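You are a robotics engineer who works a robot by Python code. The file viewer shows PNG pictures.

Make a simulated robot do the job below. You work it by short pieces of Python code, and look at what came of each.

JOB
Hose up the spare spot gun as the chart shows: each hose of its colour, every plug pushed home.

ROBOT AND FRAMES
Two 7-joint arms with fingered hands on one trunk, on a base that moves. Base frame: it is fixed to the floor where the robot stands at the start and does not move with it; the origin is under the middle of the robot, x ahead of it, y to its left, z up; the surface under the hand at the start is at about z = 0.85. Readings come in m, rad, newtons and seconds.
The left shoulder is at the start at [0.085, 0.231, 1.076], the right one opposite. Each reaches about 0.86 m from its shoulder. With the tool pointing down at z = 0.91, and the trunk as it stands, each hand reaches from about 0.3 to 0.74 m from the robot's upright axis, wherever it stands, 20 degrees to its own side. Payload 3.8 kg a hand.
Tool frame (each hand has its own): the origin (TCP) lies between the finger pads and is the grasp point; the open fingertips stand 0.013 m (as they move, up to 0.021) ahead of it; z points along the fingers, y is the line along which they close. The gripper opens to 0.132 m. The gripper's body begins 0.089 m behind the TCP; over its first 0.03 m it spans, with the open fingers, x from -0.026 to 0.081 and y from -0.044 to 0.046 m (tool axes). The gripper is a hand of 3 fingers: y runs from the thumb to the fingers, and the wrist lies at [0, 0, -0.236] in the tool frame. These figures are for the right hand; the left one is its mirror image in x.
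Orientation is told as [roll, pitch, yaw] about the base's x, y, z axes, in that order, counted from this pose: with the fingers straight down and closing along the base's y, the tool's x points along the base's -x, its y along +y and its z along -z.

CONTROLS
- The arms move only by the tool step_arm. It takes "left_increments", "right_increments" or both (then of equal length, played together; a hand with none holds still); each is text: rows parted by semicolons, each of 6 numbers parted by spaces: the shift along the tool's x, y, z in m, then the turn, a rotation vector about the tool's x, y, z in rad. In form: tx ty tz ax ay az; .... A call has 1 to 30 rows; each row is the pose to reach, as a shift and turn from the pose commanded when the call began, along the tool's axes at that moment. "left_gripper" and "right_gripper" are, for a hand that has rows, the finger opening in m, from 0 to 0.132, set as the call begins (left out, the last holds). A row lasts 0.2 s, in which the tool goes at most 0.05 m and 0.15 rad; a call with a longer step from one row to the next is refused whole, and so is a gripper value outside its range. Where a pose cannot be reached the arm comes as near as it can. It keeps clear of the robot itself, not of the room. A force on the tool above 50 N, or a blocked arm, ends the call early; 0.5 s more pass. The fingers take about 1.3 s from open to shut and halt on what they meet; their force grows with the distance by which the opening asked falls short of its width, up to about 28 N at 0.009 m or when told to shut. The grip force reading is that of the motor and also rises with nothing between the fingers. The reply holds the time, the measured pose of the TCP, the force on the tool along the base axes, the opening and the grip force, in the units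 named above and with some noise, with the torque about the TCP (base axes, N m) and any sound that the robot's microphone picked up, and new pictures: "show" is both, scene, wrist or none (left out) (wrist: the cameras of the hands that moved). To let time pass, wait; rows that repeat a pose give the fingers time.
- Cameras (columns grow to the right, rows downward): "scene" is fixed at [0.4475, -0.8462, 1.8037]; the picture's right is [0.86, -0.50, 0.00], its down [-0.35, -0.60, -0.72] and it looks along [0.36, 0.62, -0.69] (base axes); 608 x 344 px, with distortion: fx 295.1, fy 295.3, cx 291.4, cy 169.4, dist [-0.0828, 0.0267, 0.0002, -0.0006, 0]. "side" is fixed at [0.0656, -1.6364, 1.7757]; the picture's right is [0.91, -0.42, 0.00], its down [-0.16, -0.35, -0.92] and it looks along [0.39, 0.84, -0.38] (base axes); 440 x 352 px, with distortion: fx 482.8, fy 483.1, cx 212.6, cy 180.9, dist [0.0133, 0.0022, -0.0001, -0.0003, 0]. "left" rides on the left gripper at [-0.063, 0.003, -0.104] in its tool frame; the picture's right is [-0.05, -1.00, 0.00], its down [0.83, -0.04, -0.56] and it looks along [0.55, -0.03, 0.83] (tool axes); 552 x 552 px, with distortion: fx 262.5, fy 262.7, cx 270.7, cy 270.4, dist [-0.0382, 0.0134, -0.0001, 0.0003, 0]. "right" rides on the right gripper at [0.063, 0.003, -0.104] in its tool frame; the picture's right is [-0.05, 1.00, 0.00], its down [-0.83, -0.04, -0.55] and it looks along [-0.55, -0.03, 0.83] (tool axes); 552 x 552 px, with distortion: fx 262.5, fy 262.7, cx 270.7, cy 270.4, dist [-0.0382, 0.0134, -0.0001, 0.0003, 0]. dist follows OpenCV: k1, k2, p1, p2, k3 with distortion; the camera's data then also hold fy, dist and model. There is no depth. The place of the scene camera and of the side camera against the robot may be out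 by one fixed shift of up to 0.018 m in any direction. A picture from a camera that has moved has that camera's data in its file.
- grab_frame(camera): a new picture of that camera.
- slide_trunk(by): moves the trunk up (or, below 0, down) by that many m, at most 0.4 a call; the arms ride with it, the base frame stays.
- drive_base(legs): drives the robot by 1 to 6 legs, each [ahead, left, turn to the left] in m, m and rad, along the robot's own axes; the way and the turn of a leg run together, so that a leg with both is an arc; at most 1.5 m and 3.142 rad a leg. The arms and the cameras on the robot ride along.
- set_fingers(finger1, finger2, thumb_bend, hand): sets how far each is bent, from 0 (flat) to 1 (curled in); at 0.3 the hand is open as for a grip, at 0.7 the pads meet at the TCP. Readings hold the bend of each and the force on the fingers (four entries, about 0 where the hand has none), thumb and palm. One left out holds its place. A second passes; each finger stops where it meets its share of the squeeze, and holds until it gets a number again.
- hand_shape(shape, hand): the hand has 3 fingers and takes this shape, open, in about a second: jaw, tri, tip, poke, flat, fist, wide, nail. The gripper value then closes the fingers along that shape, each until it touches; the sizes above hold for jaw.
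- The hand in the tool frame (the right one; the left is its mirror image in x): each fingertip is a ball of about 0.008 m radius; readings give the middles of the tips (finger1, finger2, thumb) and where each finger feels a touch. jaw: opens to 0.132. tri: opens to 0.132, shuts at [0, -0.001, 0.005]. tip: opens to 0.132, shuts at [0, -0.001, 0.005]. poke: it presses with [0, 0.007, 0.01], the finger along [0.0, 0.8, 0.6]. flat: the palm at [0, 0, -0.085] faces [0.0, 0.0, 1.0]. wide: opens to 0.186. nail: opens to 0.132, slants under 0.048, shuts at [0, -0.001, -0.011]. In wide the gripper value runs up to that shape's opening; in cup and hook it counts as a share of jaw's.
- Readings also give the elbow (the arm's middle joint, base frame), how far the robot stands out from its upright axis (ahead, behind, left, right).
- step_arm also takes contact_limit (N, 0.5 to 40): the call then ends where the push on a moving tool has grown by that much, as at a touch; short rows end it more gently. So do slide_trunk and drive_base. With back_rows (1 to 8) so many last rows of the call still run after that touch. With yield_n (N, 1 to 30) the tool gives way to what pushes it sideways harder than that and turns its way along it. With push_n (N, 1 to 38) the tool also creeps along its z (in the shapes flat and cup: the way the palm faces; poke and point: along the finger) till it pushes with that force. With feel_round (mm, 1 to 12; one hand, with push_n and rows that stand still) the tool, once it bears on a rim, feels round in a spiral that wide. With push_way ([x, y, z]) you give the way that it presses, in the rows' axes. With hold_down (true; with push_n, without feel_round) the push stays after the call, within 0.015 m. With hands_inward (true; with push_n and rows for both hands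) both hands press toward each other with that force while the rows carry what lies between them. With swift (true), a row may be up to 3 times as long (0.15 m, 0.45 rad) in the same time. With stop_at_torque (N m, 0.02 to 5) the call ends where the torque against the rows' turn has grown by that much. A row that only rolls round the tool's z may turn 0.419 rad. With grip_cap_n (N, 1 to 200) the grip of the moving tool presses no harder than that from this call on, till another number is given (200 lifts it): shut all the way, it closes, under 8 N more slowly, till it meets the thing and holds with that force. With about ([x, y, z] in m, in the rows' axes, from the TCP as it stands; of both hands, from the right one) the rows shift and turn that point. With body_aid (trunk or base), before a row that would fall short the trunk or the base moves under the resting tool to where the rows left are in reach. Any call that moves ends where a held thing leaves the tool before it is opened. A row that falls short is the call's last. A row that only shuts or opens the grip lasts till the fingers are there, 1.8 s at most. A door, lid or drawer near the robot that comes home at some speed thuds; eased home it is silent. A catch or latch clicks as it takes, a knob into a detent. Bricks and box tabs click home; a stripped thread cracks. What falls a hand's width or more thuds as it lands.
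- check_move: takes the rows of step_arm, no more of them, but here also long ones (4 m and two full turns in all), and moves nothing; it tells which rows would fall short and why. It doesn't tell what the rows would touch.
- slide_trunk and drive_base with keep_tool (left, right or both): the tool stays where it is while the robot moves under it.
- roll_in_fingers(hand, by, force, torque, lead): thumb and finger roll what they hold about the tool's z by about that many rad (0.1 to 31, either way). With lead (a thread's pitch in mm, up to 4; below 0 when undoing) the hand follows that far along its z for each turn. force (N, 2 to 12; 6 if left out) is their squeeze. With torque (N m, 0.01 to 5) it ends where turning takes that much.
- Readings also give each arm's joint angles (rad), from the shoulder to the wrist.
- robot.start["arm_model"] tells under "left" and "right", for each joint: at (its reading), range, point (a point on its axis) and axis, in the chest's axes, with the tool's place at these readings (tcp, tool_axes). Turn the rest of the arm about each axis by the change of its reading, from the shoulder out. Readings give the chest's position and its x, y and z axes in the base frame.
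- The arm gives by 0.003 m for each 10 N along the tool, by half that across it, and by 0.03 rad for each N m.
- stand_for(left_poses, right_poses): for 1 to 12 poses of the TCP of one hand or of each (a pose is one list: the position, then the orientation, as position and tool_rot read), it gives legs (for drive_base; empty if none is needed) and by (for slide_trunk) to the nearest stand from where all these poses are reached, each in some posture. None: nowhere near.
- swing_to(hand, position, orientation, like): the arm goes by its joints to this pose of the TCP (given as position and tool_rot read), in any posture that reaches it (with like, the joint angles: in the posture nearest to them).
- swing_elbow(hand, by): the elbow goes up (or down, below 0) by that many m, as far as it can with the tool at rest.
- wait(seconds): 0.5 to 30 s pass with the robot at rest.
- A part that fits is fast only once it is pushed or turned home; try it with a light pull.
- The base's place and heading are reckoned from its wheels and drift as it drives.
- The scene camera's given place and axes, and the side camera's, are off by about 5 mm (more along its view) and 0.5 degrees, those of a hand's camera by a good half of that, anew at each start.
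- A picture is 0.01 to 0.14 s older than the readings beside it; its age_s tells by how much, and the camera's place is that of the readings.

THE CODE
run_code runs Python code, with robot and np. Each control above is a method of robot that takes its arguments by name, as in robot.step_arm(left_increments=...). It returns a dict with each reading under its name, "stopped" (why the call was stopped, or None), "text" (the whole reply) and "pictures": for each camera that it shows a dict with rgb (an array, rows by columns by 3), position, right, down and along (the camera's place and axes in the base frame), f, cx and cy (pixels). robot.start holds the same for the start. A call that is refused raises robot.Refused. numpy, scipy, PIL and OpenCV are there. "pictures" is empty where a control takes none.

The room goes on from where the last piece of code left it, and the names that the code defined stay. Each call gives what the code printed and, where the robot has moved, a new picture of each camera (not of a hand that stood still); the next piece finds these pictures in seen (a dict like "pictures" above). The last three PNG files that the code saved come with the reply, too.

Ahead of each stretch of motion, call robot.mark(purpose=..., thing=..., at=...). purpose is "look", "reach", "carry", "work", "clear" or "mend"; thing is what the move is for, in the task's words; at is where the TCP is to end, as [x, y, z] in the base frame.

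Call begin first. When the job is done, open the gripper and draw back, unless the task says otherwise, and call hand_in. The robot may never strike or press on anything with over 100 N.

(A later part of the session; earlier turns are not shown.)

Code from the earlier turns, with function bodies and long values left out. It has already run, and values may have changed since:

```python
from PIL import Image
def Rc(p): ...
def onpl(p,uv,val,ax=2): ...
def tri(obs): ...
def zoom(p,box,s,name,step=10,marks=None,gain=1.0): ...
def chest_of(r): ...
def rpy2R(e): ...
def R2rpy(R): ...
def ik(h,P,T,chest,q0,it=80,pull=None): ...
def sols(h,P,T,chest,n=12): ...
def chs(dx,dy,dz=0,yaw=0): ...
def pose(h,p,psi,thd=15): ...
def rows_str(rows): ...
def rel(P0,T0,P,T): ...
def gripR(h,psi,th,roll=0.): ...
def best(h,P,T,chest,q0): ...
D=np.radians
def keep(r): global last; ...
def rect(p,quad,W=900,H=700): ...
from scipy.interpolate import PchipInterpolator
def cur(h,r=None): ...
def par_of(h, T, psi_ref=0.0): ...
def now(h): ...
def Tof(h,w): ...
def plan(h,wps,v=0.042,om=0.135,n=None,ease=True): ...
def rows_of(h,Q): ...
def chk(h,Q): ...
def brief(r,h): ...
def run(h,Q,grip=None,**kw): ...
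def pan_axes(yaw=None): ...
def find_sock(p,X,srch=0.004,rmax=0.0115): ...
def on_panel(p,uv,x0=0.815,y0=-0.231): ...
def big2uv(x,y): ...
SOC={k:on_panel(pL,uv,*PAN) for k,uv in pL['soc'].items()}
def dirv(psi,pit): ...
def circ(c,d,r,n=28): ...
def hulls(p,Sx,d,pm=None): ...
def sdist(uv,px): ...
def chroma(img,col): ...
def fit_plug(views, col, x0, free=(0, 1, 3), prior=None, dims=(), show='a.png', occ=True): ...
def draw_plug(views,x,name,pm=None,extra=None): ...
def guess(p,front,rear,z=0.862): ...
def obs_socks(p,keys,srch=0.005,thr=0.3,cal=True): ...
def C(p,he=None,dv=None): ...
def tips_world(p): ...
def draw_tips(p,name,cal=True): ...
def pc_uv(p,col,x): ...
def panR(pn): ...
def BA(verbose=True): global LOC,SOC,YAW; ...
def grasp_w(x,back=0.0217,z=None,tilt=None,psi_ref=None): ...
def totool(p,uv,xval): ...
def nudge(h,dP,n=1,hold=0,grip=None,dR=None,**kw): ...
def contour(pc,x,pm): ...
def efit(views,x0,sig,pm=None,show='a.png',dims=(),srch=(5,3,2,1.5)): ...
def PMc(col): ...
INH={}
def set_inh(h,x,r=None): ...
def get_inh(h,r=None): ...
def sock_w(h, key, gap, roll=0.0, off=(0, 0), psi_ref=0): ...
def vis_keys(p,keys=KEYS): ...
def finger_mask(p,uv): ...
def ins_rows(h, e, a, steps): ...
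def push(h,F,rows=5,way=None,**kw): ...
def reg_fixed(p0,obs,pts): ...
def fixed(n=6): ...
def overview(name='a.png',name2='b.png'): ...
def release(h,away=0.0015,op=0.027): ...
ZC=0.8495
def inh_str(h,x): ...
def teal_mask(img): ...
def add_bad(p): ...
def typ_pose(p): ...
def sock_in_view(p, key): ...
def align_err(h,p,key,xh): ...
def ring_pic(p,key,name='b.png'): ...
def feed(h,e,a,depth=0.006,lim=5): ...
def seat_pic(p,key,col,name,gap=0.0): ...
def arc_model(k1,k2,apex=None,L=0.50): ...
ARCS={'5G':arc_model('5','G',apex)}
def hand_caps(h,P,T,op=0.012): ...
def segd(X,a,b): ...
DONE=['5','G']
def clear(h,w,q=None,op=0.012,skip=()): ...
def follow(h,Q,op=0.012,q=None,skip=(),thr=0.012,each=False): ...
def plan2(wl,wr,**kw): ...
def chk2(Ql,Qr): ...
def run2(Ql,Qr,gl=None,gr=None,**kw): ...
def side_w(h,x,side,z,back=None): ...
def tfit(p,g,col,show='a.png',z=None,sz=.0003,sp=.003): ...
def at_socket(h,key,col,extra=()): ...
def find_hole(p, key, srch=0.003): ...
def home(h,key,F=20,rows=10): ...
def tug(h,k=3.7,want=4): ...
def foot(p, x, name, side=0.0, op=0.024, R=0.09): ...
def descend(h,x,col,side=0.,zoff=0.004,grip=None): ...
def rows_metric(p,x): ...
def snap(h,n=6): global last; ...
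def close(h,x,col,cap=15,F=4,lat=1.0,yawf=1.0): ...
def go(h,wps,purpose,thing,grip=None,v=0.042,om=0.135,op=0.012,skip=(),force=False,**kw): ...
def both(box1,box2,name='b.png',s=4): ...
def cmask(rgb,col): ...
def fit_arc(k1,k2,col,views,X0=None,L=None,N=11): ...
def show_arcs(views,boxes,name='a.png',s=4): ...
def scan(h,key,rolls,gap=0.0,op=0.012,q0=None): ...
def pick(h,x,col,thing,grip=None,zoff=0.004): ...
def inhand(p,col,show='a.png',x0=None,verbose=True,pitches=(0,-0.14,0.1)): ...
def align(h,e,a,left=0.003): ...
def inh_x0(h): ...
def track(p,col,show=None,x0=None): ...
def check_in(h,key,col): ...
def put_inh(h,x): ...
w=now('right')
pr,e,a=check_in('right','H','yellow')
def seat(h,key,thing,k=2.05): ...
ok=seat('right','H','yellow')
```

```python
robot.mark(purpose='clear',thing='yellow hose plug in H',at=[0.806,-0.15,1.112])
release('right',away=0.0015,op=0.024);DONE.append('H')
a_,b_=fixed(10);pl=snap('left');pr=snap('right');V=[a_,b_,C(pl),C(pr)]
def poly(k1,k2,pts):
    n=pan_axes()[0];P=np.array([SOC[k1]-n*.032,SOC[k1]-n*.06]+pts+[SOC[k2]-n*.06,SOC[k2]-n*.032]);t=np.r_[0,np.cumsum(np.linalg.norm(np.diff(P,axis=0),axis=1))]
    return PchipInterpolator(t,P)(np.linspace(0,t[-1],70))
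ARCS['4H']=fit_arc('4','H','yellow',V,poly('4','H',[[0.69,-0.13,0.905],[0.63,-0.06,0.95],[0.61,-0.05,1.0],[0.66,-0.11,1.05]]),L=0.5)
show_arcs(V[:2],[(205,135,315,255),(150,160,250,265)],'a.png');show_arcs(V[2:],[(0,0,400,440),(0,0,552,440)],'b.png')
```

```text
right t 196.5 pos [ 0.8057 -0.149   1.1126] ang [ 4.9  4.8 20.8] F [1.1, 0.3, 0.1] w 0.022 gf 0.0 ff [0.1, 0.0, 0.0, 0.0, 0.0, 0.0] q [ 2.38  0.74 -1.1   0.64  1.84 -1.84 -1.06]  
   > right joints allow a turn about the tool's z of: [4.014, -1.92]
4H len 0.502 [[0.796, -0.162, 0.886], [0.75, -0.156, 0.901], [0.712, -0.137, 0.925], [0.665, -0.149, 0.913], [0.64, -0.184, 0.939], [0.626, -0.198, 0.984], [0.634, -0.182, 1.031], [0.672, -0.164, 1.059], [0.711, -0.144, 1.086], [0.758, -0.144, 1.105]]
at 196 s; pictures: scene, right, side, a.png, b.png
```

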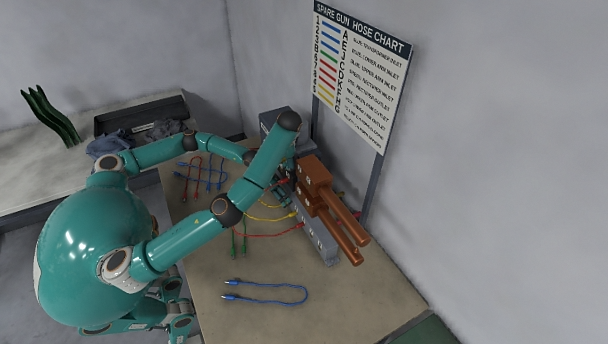

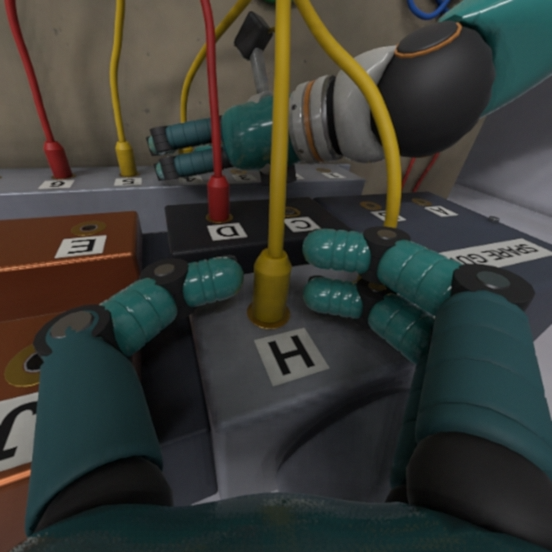

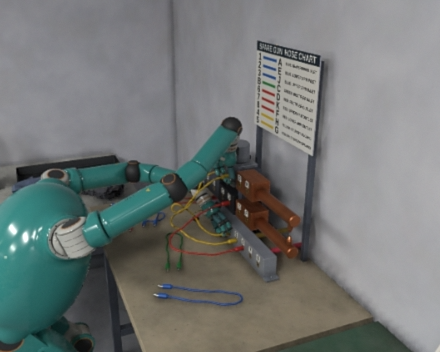

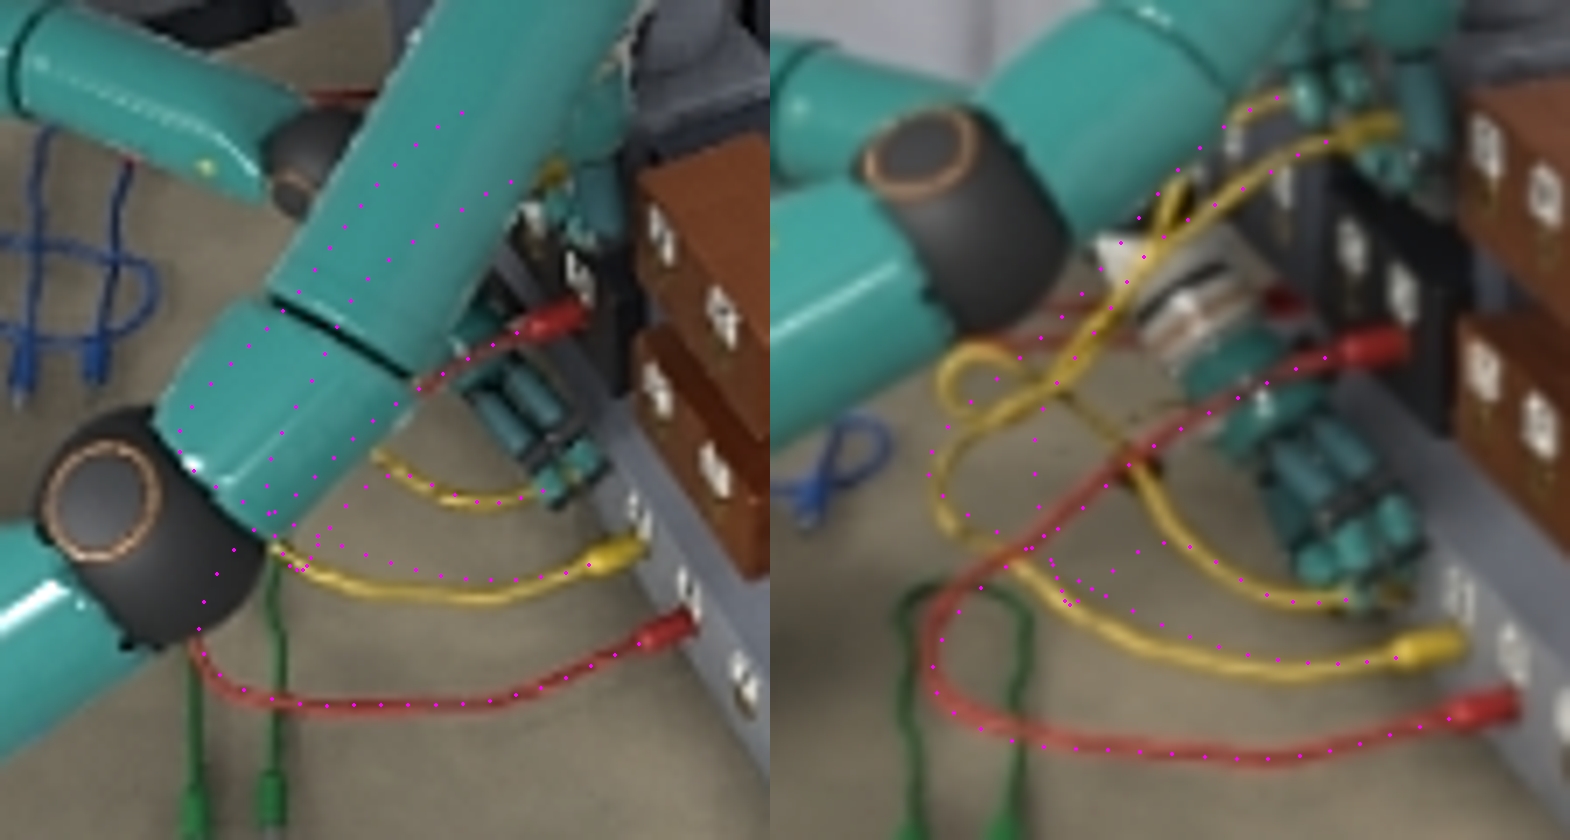

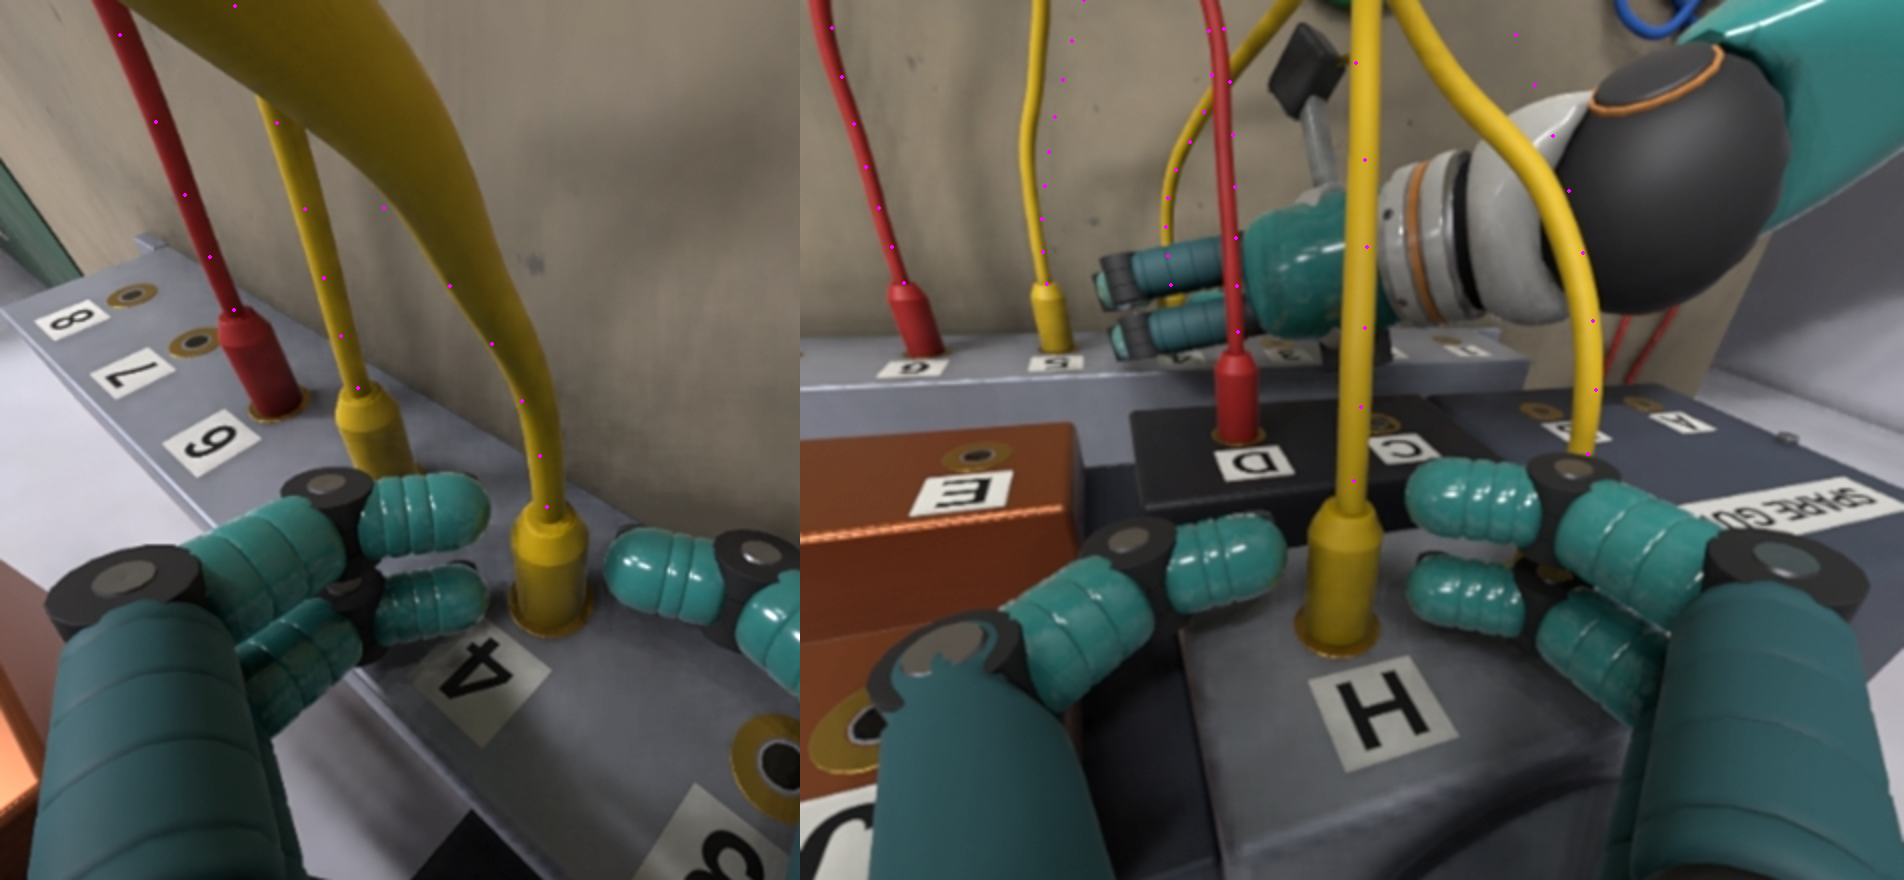

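```python
ARCS['4H']=poly('4','H',[[0.70,-0.135,0.91],[0.655,-0.09,0.955],[0.62,-0.04,0.985],[0.60,-0.06,0.985],[0.63,-0.11,1.0],[0.69,-0.14,1.06]])
print(now('left'),now('right'))
wl=[[0.804,-0.149,0.903,-8,19,-39],[0.79,-0.085,0.93,-8,12,-38],[0.775,0.02,0.96,-16,10,-26],[0.69,0.10,0.965,-58,10,-6],[0.60,0.105,0.93,-100,10,0],[0.566,0.10,0.895,-113,10,0]]
wr=[[0.796,-0.162,1.146,4,7,21],[0.73,-0.235,1.165,-8,10,16],[0.60,-0.30,1.11,-48,10,4],[0.52,-0.29,1.03,-90,10,0]]
Ql,Qr=plan2(wl,wr,v=0.04);follow('left',Ql,op=.024,thr=.015,each=True,skip=('4',));follow('right',Qr,op=.024,thr=.015,each=False,skip=('H',));print(len(Ql),chk2(Ql,Qr))
```

```text
[  0.814   -0.1703   0.8795  -8.4094  22.2207 -39.527 ] [ 0.8049 -0.1496  1.1117  4.8568  4.7828 20.8464]
0 [  0.807  -0.156   0.897  -8.057  20.    -39.157] {'6D': (np.float64(0.013), 'prox'), 'pD': (np.float64(0.012), 'prox'), 'panel': (np.float64(0.006), 'tip')}
1 [  0.797  -0.124   0.916  -8.     15.545 -38.636] {'6D': (np.float64(0.007), 'prox'), 'pD': (np.float64(0.007), 'prox')}
2 [  0.79   -0.087   0.929  -8.     12.087 -38.054] {}
3 [  0.785  -0.05    0.942  -9.089  11.029 -35.62 ] {}
4 [  0.781  -0.013   0.953 -11.882  10.322 -31.132] {}
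5 [  0.774   0.022   0.96  -16.457  10.    -25.562] {}
6 [  0.762   0.046   0.962 -22.479  10.    -20.941] {}
7 [  0.749   0.063   0.963 -29.017  10.    -17.074] {}
8 [  0.736   0.077   0.964 -35.825  10.    -13.701] {}
9 [  0.721   0.088   0.965 -42.823  10.    -10.742] {}
10 [  0.707   0.096   0.965 -49.983  10.     -8.199] {}
11 [  0.691   0.1     0.965 -57.301  10.     -6.16 ] {}
12 [  0.676   0.101   0.964 -64.722  10.     -4.529] {}
13 [  0.661   0.103   0.96  -72.171  10.     -3.027] {}
14 [  0.645   0.104   0.954 -79.659  10.     -1.734] {}
15 [  0.629   0.104   0.946 -87.191  10.     -0.737] {}
16 [  0.612   0.105   0.937 -94.765  10.     -0.132] {}
17 [   0.594    0.105    0.926 -102.362   10.       0.   ] {}
18 [   0.574    0.102    0.905 -109.96    10.       0.   ] {}
19 [   0.566    0.1      0.895 -113.      10.       0.   ] {}
closest: {'6D': (0.007, 'prox', 1), 'pD': (0.007, 'prox', 1), 'panel': (0.006, 'tip', 0)} q [ 1.87  1.32 -1.07  2.17 -1.27  1.52  0.9 ] ik err 0.0000
closest: {'4H': (0.014, 'tip', 0), 'panel': (0.009, 'tip', 0)} q [ 2.49  1.5  -1.34  2.2   2.14 -1.88  1.28] ik err 0.0001
20 every row is in reach
left fingertips at the last pose, as now bent (base frame): [[0.553, 0.121, 0.903], [0.544, 0.1, 0.906], [0.586, 0.095, 0.906]]
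right fingertips at the last pose, as now bent (base frame): [[0.542, -0.277, 1.037], [0.542, -0.3, 1.042], [0.5, -0.288, 1.04]]
at 196 s; pictures: scene, side
```

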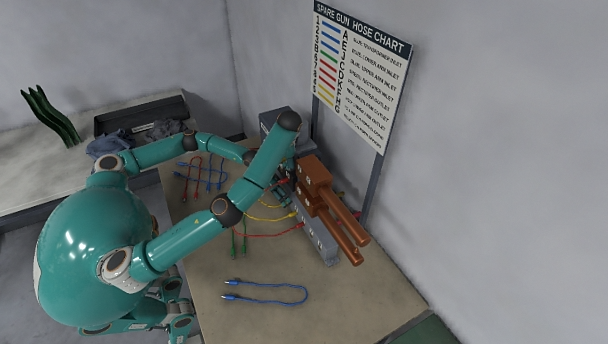

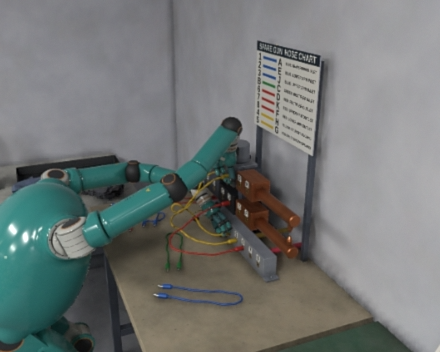

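```python
wl[0]=[0.804,-0.148,0.900,-8,19,-40];wl[1]=[0.79,-0.085,0.916,-8,12,-39]
Ql,Qr=plan2(wl,wr,v=0.04);follow('left',Ql,op=.024,thr=.015,skip=('4',))
robot.mark(purpose='reach',thing='blue hose for 3-J, front plug',at=[0.566,0.10,0.895])
run2(Ql,Qr)
pl=snap('left');Image.fromarray(np.clip(pl['rgb']*1.4,0,255).astype(np.uint8)).resize((1104,1104),Image.BICUBIC).save('a.png')
a_,b_=both((150,110,330,280),(110,130,290,290),'b.png',s=5)
```

```text
closest: {'pD': (0.014, 'prox', 0), 'panel': (0.006, 'tip', 0)} q [ 1.87  1.32 -1.07  2.17 -1.27  1.52  0.9 ] ik err 0.0000
left t 201.0 pos [0.567  0.0998 0.8937] ang [-112.8    9.9    0.1] F [-0.4, -0.8, -0.5] w 0.0229 gf 0.2 ff [0.0, 0.1, 0.0, 0.0, 0.0, 0.0] q [ 1.84  1.31 -1.04  2.17 -1.29  1.53  0.9 ]  
   > left joints allow a turn about the tool's z of: [3.84, -2.094]
   > right joints allow a turn about the tool's z of: [1.745, -4.363]
right t 201.0 pos [ 0.5234 -0.288   1.0292] ang [-89.7  10.    0.3] F [0.4, 0.4, -0.4] w 0.0239 gf 0.0 ff [0.0, 0.0, 0.0, 0.0, 0.0, 0.0] q [ 2.47  1.5  -1.33  2.2   2.12 -1.87  1.28]  
   > left joints allow a turn about the tool's z of: [3.84, -2.094]
   > right joints allow a turn about the tool's z of: [1.745, -4.363]
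at 201 s; pictures: scene, right, left, side, a.png, b.png
```

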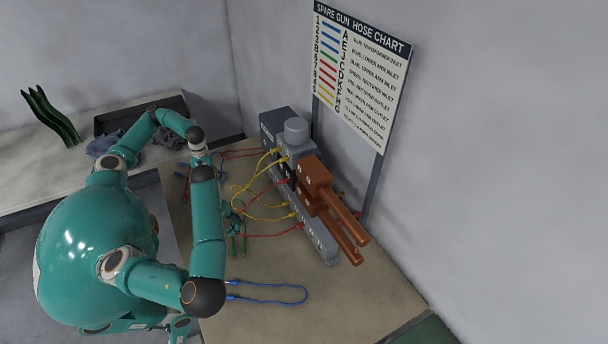

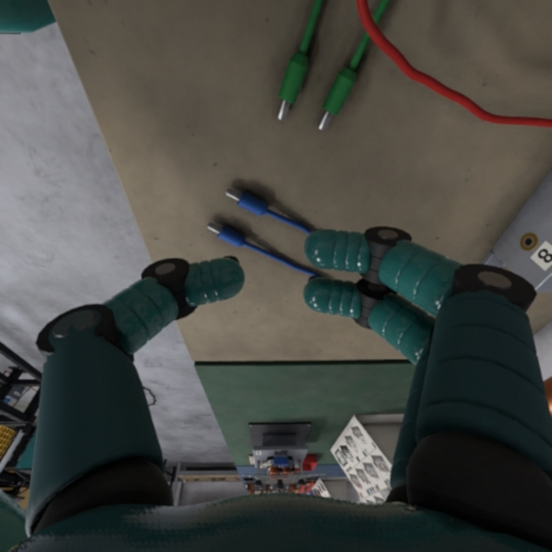

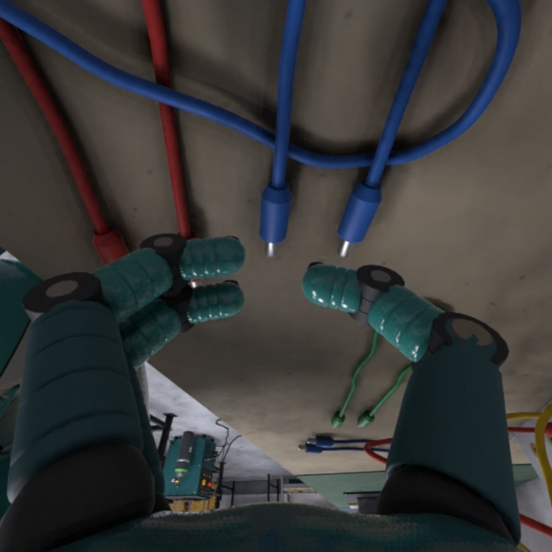

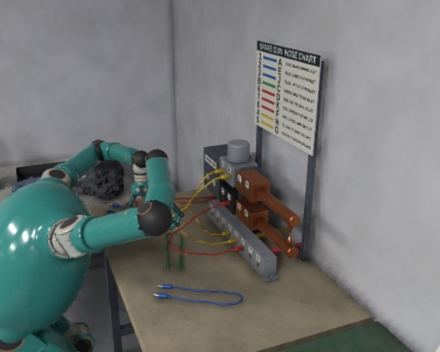

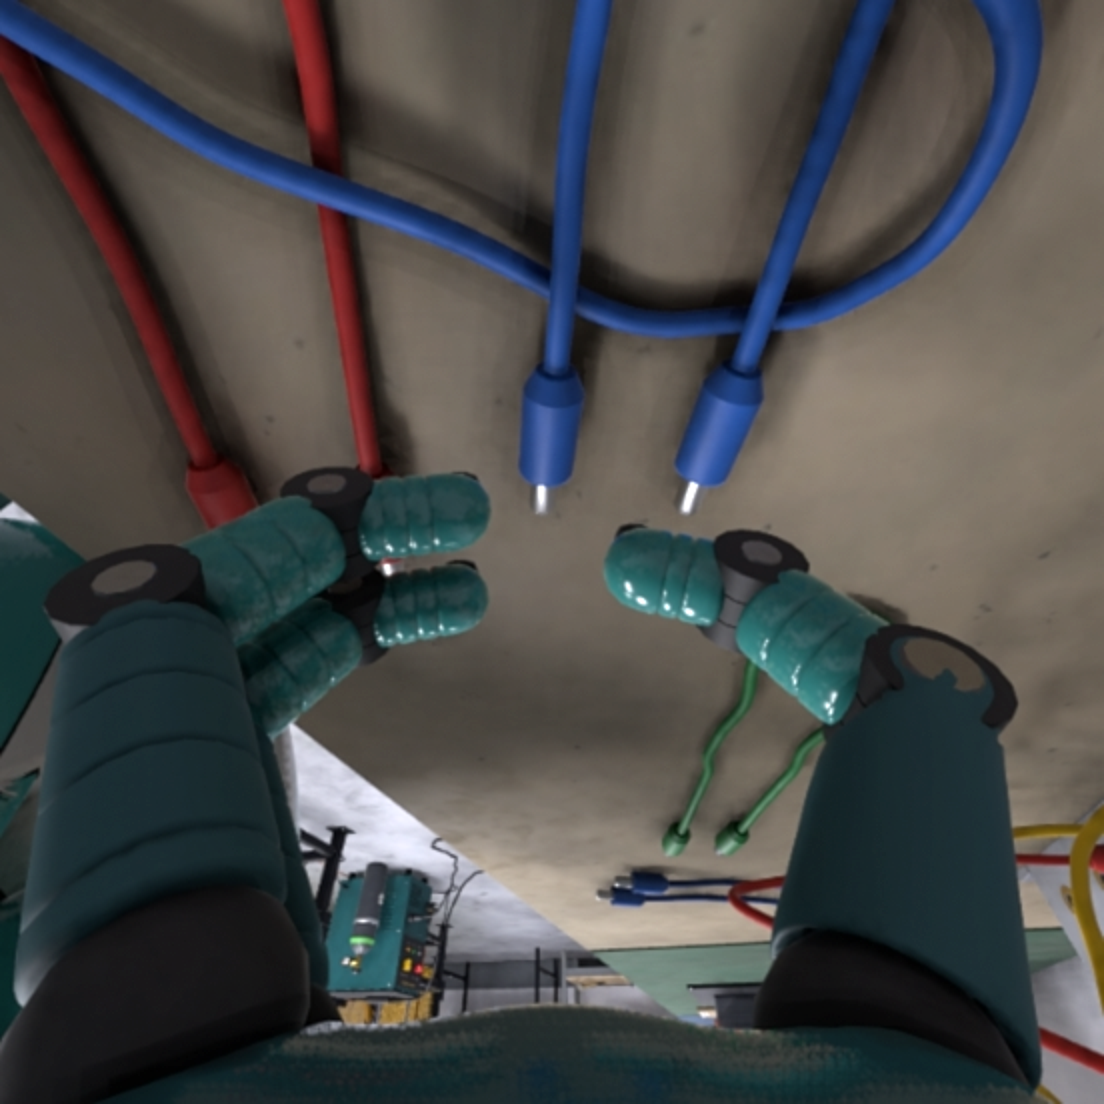

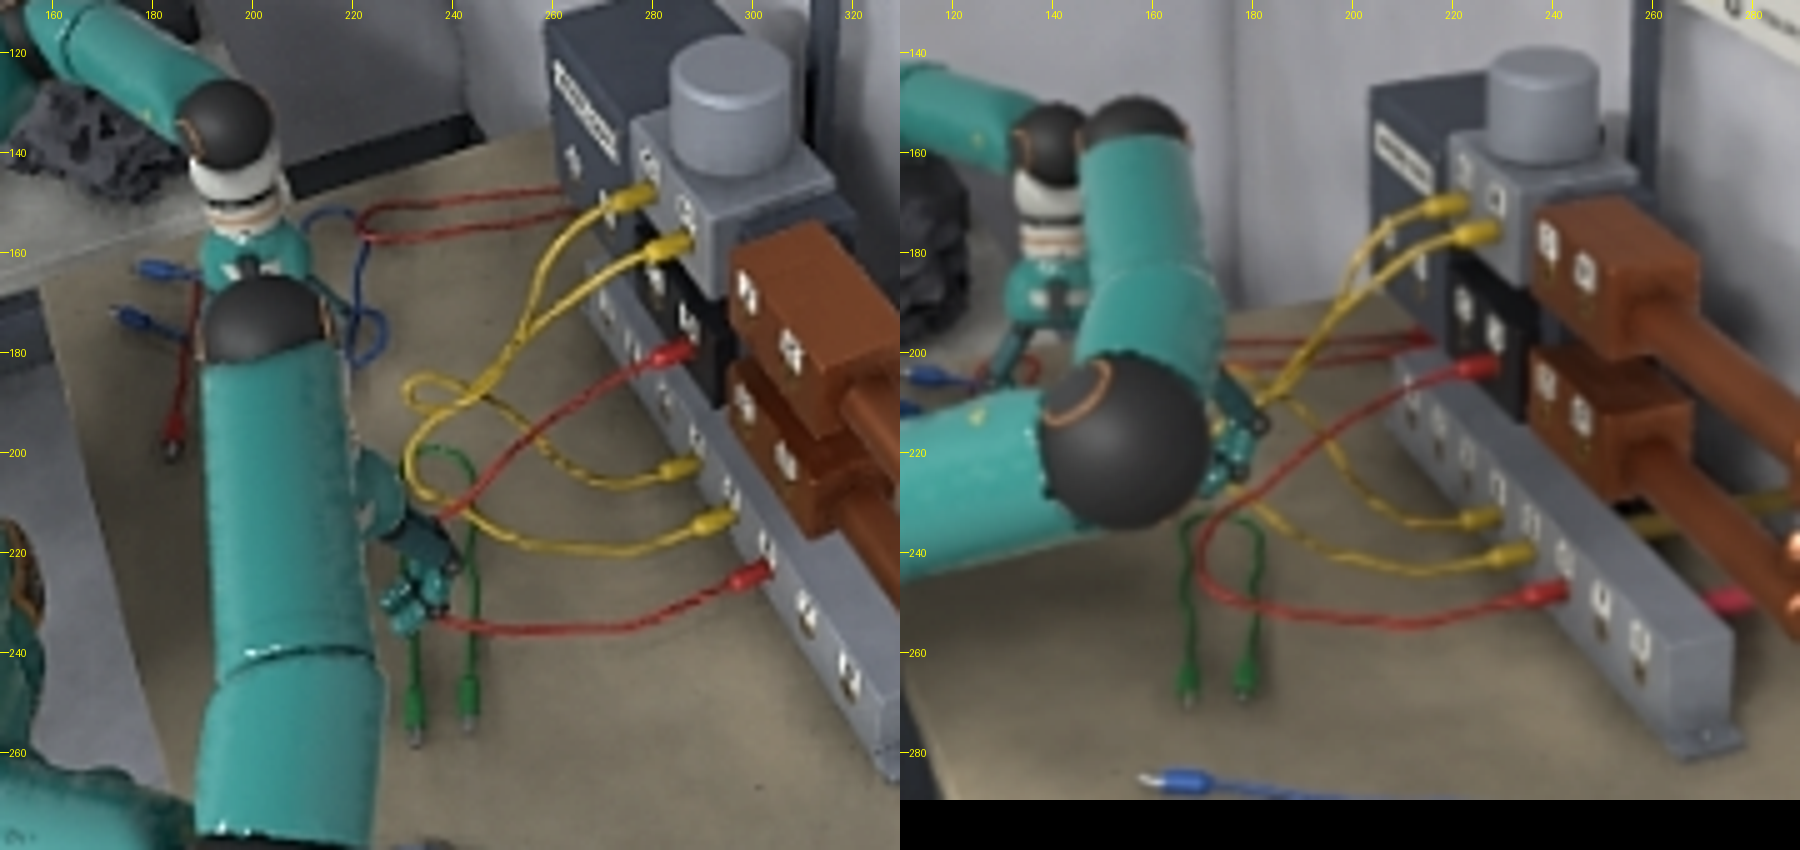

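```python
pc=C(pl)
xb=tfit(pl,guess(pc,(272,236),(277,192),0.862),'blue',show='a.png',sz=0.0007,sp=0.05);print(xb,np.degrees(xb[3:]),efit.rms,efit.n)
xt=tfit(pl,guess(pc,(350,236),(368,190),0.862),'blue',show=None,sz=0.0007,sp=0.05);print(xt,np.degrees(xt[3:]),efit.rms,efit.n)
d=dirv(xb[3],0);lf=np.array([-d[1],d[0],0])
for nm,X in (('twin shoulder',xt[:3]),('twin rear',xt[:3]-dirv(xt[3],0)*.025),('red rear',onpl(pc,(186,237),0.86)),('red hose',onpl(pc,(175,160),0.856)),('b3',onpl(pc,(250,133),0.855)),('b3',onpl(pc,(200,109),0.858))): print(nm,((X-xb[:3])@d).round(4),((X-xb[:3])@lf).round(4))
foot(pl,xb,'b.png',op=0.022)
for u1,u2 in [((238,184.5),(176,202)),((258.5,196.5),(193,217)),((247,187),(185,208))]: print(tri([(a_,u1),(b_,u2)]))
```

```text
[ 0.564   0.0907  0.8595 -1.9968 -0.0407] [-114.4071   -2.3309] 0.18660606291985193 [61]
[ 0.6069  0.0752  0.8595 -2.0535  0.0083] [-117.6542    0.475 ] 0.19257818116703895 [65]
twin shoulder -0.0037 0.0455
twin rear -0.0286 0.0469
red rear 0.0062 -0.0512
red hose -0.0379 -0.0515
b3 -0.0528 -0.0147
b3 -0.0617 -0.0363
(array([ 0.6441, -0.097 ,  1.0264]), [array([-1.5, -0.1]), array([1.5, 0.2])])
(array([ 0.6968, -0.1429,  0.9739]), [array([-2.5,  0.1]), array([2.5, 0.1])])
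(array([ 0.6778, -0.098 ,  0.9954]), [array([-1.1, -0. ]), array([1.1, 0.1])])
at 201 s; pictures: a.png, b.png
```

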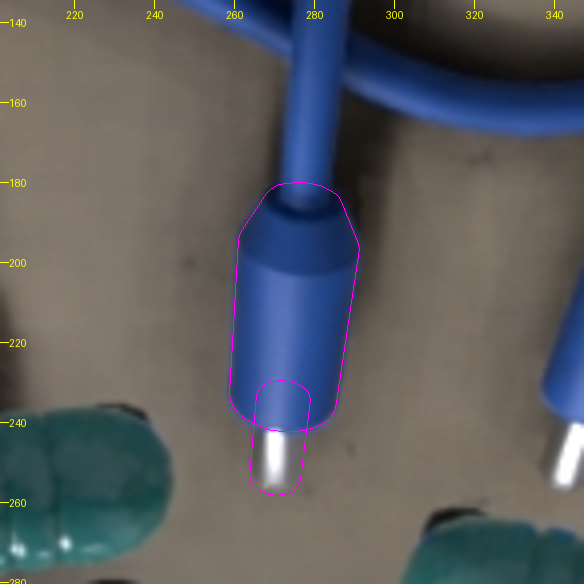

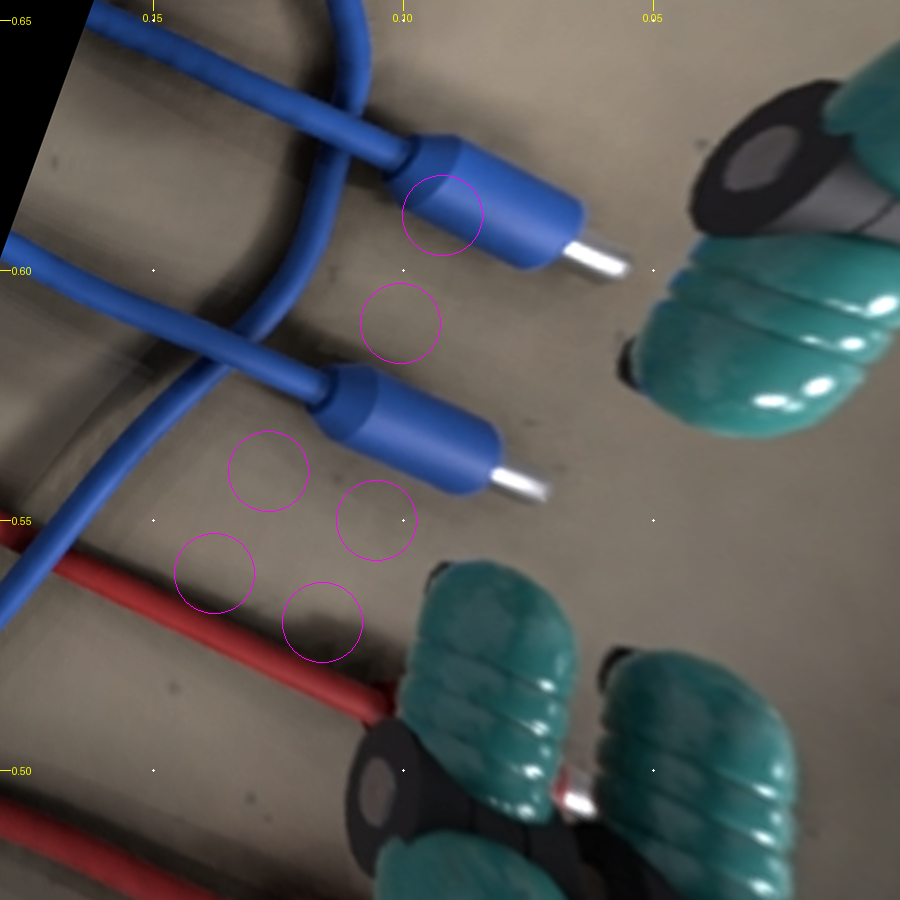

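```python
def slant(h,x,col,s,thing):
    sg=np.sign(s);wps=[side_w(h,x,sg*0.002,ZC+0.021),side_w(h,x,sg*0.003,ZC+0.012),side_w(h,x,s+sg*0.0015,ZC+0.0085),side_w(h,x,s,ZC+0.004)]
    robot.mark(purpose='reach',thing=thing,at=[float(wps[-1][0]),float(wps[-1][1]),ZC])
    r=run(h,plan(h,wps,v=0.008),grip=0.022 if abs(last[h+'_width']-0.022)>0.004 else None)
    p=snap(h);d=dirv(x[3],0);g=x.copy();g[:3]+=np.array([-d[1],d[0],0])*(s-sg*0.003);x=tfit(p,g,col,sp=0.03);print(inh_str(h,x),efit.rms,efit.n);return x,p
xb2,pl=slant('left',xb,'blue',-0.0125,'blue hose for 3-J, front plug')
```

```text
left t 203.2 pos [0.5585 0.1114 0.8523] ang [-114.5   10.3   -0.1] F [0.2, -0.1, -0.5] w 0.023 gf 0.0 ff [0.0, 0.0, 0.0, 0.0, 0.1, 0.0] q [ 1.77  1.36 -1.11  2.22 -1.35  1.44  0.84]  
   > left joints allow a turn about the tool's z of: [3.84, -2.094]
ahead 0.0167 side 0.0056 up 0.0074 yaw -5.6 pitch -3.5 0.22384620508513553 [61]
at 203 s; pictures: scene, left, side, a.png
```

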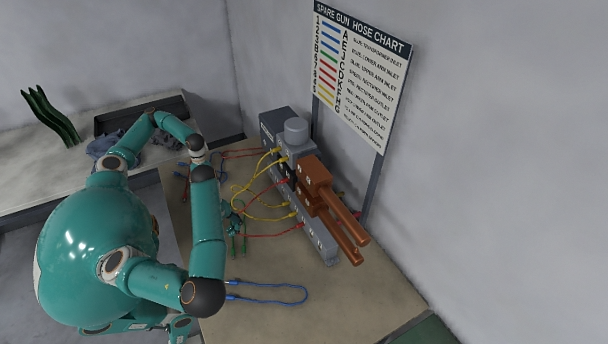

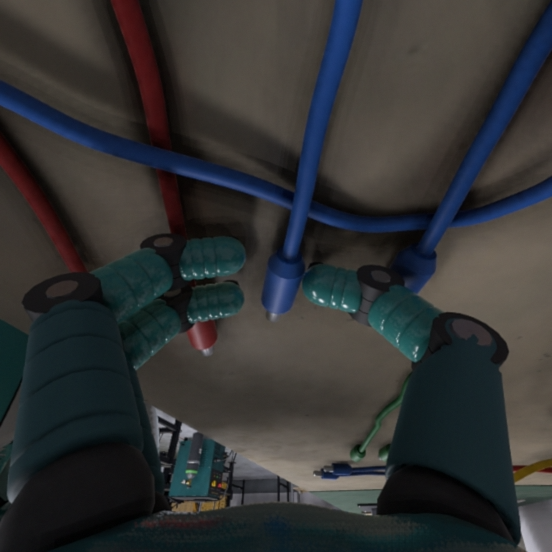

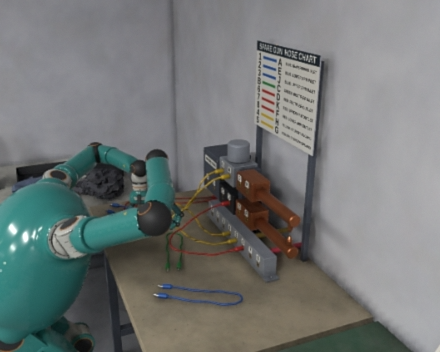

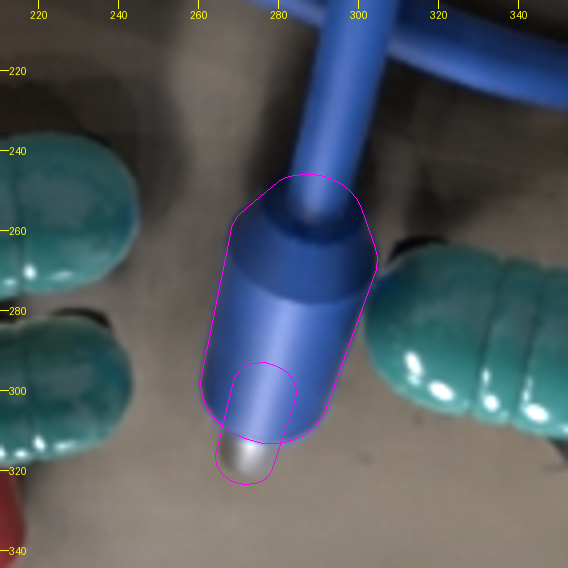

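```python
BACK=0.018
x,pl=close('left',xb2,'blue',lat=0.0,yawf=0.7)
```

```text
left t 204.6 pos [0.5589 0.1133 0.8484] ang [-118.3   10.2   -0.1] F [-0.3, 0.4, 4.1] w 0.0239 gf 0.2 ff [3.6, 0.1, 0.0, 0.1, 0.1, 0.0] q [ 1.76  1.35 -1.11  2.2  -1.35  1.45  0.77]  
   > left joints allow a turn about the tool's z of: [3.665, -2.269]
[[-0.0164, 0.0138, -0.0044], None, None]
left t 206.1 pos [0.5578 0.1153 0.8512] ang [-118.3   10.1   -0.2] F [-4.3, 1.7, 5.3] w 0.0126 gf 7.6 ff [3.9, 0.1, 0.1, 0.1, 0.8, 0.0] q [ 1.77  1.35 -1.11  2.21 -1.35  1.45  0.77]  
   > left joints allow a turn about the tool's z of: [3.665, -2.269]
z 0.8497 [[-0.015, 0.005, -0.0038], None, [-0.0001, -0.0102, -0.0097]] [[-0.0122, 0.0107, -0.0096], [0.0126, 0.0144, -0.0111], [-0.0003, -0.0195, -0.0122]]
in hand: ahead 0.0213 side 0.0024 up 0.0076 yaw 1.9 pitch -3.4 rms 0.39 [51]
rows [318.7 285.1 269.4]
at 206 s; pictures: scene, left, side, b.png
```

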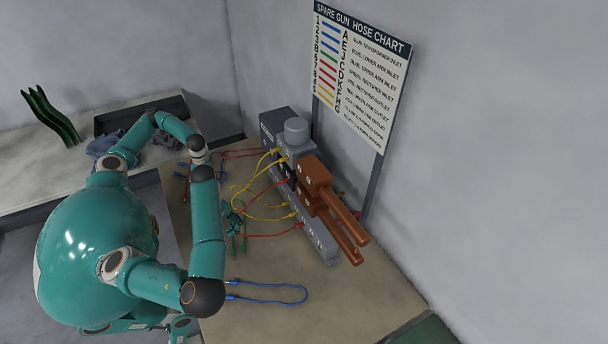

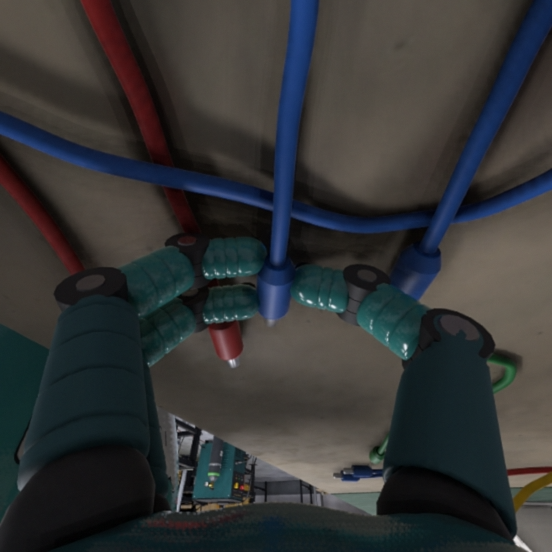

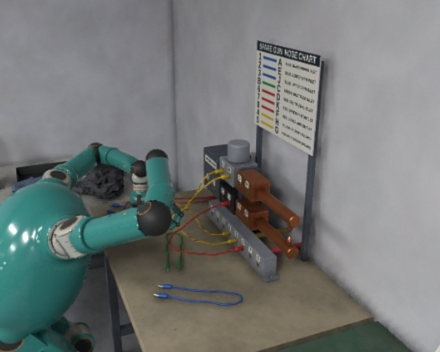

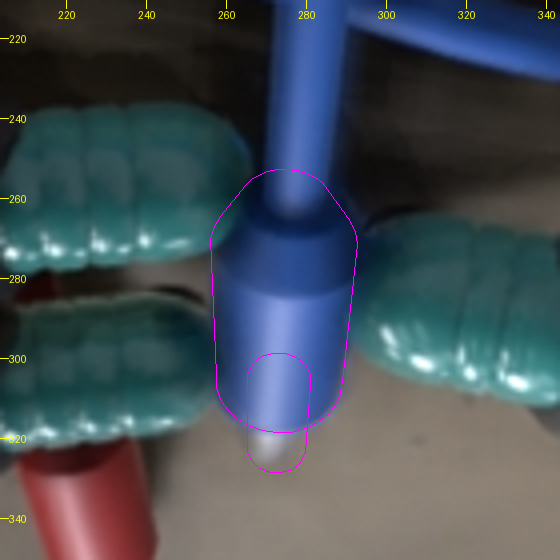

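```python
r=keep(robot.wait(seconds=0.5));brief(r,'left');print(r.get('left_touch'),r['left_fingertips'])
pl=snap('left');print(last['left_position']);x=inhand(pl,'blue',show='b.png');print(rows_metric(pl,x))
```

```text
left t 206.9 pos [0.5583 0.1149 0.8507] ang [-118.3   10.2   -0.2] F [-2.0, 0.7, 3.4] w 0.0097 gf 14.7 ff [6.5, 5.7, 0.0, 0.0, 12.1, 0.0] q [ 1.77  1.35 -1.11  2.2  -1.35  1.45  0.77]  
[[-0.009, 0.0064, -0.0109], [0.0117, 0.0071, -0.0089], [-0.0001, -0.0082, -0.0109]] [[-0.0122, 0.01, -0.0116], [0.0113, 0.0126, -0.0111], [-0.0002, -0.0141, -0.0134]]
[np.float64(0.5581690906617371), np.float64(0.11263472253379697), np.float64(0.8504000680634206)]
in hand: ahead 0.0173 side 0.0017 up 0.0100 yaw 0.7 pitch -6.1 rms 0.30 [37]
[318.5133 285.8479 269.6714]
at 207 s; pictures: scene, side, b.png
```

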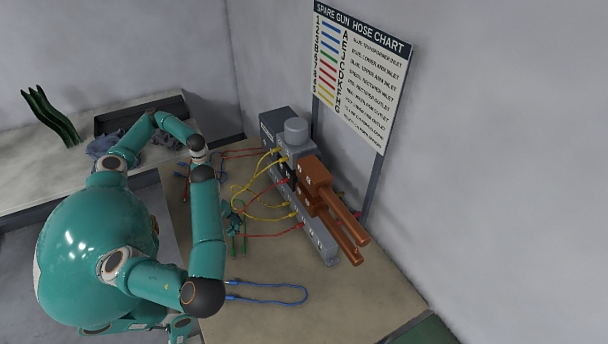

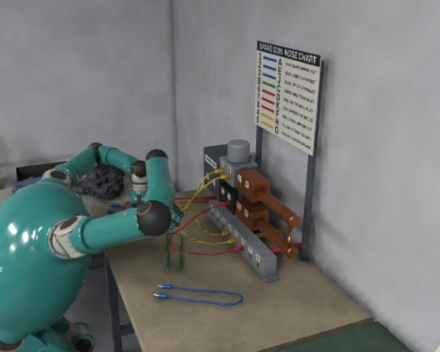

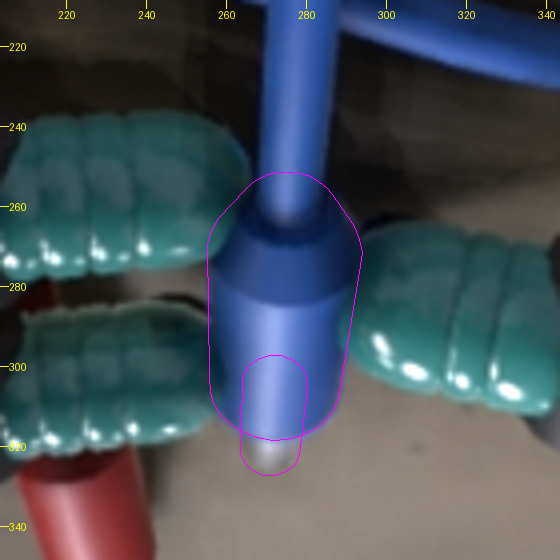

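```python
go('left',[[0.559,0.114,0.885,-118,10,0],[0.58,0.13,1.0,-106,18,0],[0.635,0.16,1.15,-72,40,0],[0.685,0.165,1.29,-36,66,0],[0.70,0.15,1.39,-20,80,0]],'carry','blue hose for 3-J, lifted out of the pile',v=0.035)
a_,b_=both((130,0,330,260),(60,30,260,290))
pl=snap('left');x=track(pl,'blue')
```

```text
closest: {} q [ 2.5   1.48 -0.86  1.79 -1.75  1.26  2.26] ik err 0.0000
left t 211.4 pos [0.6998 0.1509 1.3878] ang [-20.1  80.4   0. ] F [0.8, -0.1, -0.5] w 0.0082 gf 15.3 ff [8.0, 4.8, 0.0, 0.0, 12.3, 0.0] q [ 2.48  1.49 -0.84  1.8  -1.75  1.26  2.26]  
   > left joints allow a turn about the tool's z of: [5.236, -0.698]
in hand: ahead 0.0168 side 0.0018 up 0.0099 yaw 0.6 pitch -6.4 rms 0.32 [39]
at 212 s; pictures: scene, left, side, b.png
```

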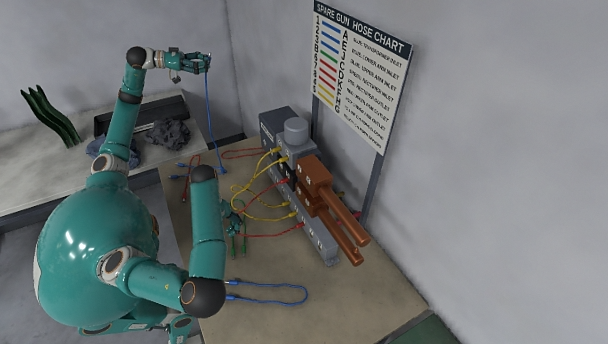

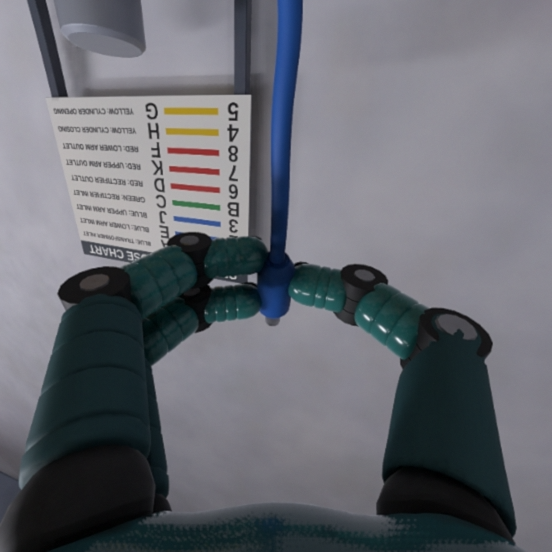

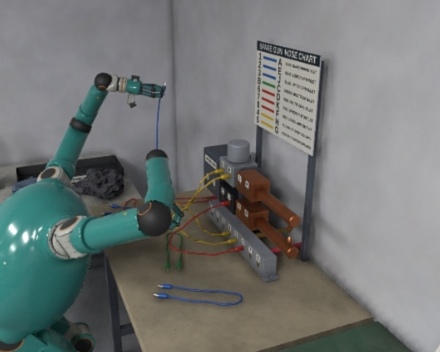

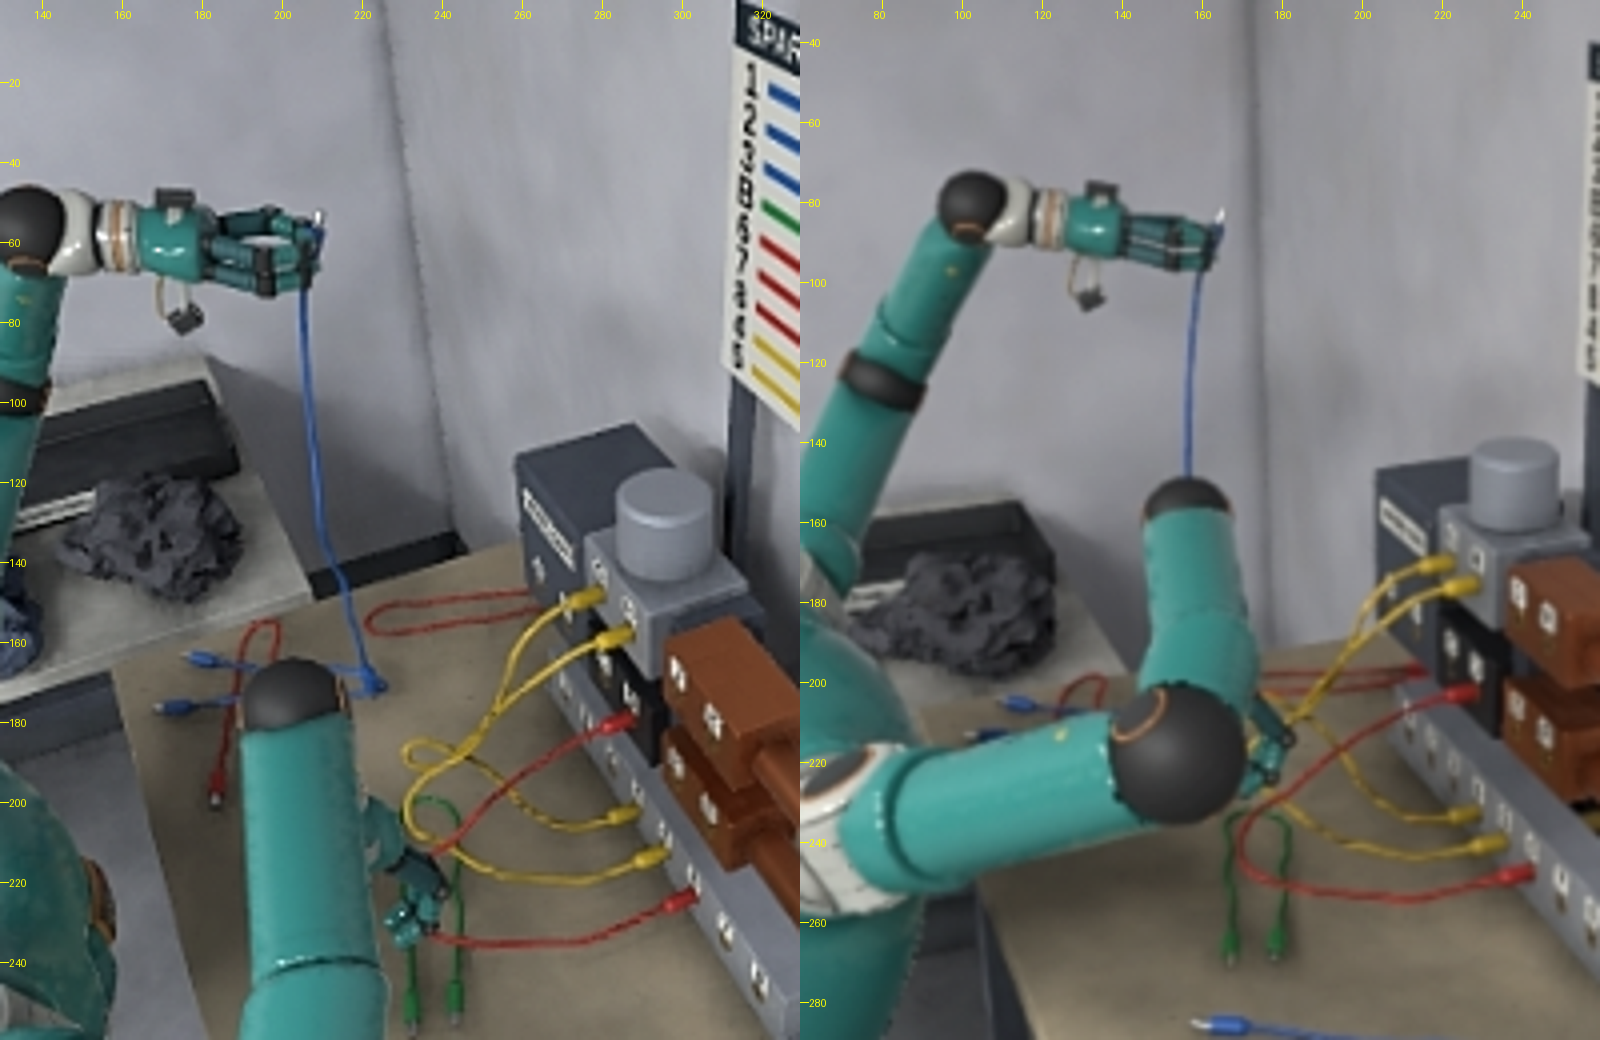

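```python
a_,b_=fixed(16)
zoom(a_,(155,140,245,205),13,'a.png',step=5,gain=1.6)
for yy in (0.12,0.15,0.18): print(onpl(a_,(222,171.5),yy,1))
print(onpl(a_,(226,171),0.856),onpl(a_,(168,177),0.86),onpl(a_,(175,163.5),0.86),onpl(a_,(196,155),0.856))
```

```text
[0.6495 0.12   0.9082]
[0.656  0.15   0.8799]
[0.6625 0.18   0.8516]
[0.6789 0.169  0.856 ] [0.4301 0.2632 0.86  ] [0.4821 0.3392 0.86  ] [0.5905 0.3533 0.856 ]
at 212 s; pictures: a.png
```

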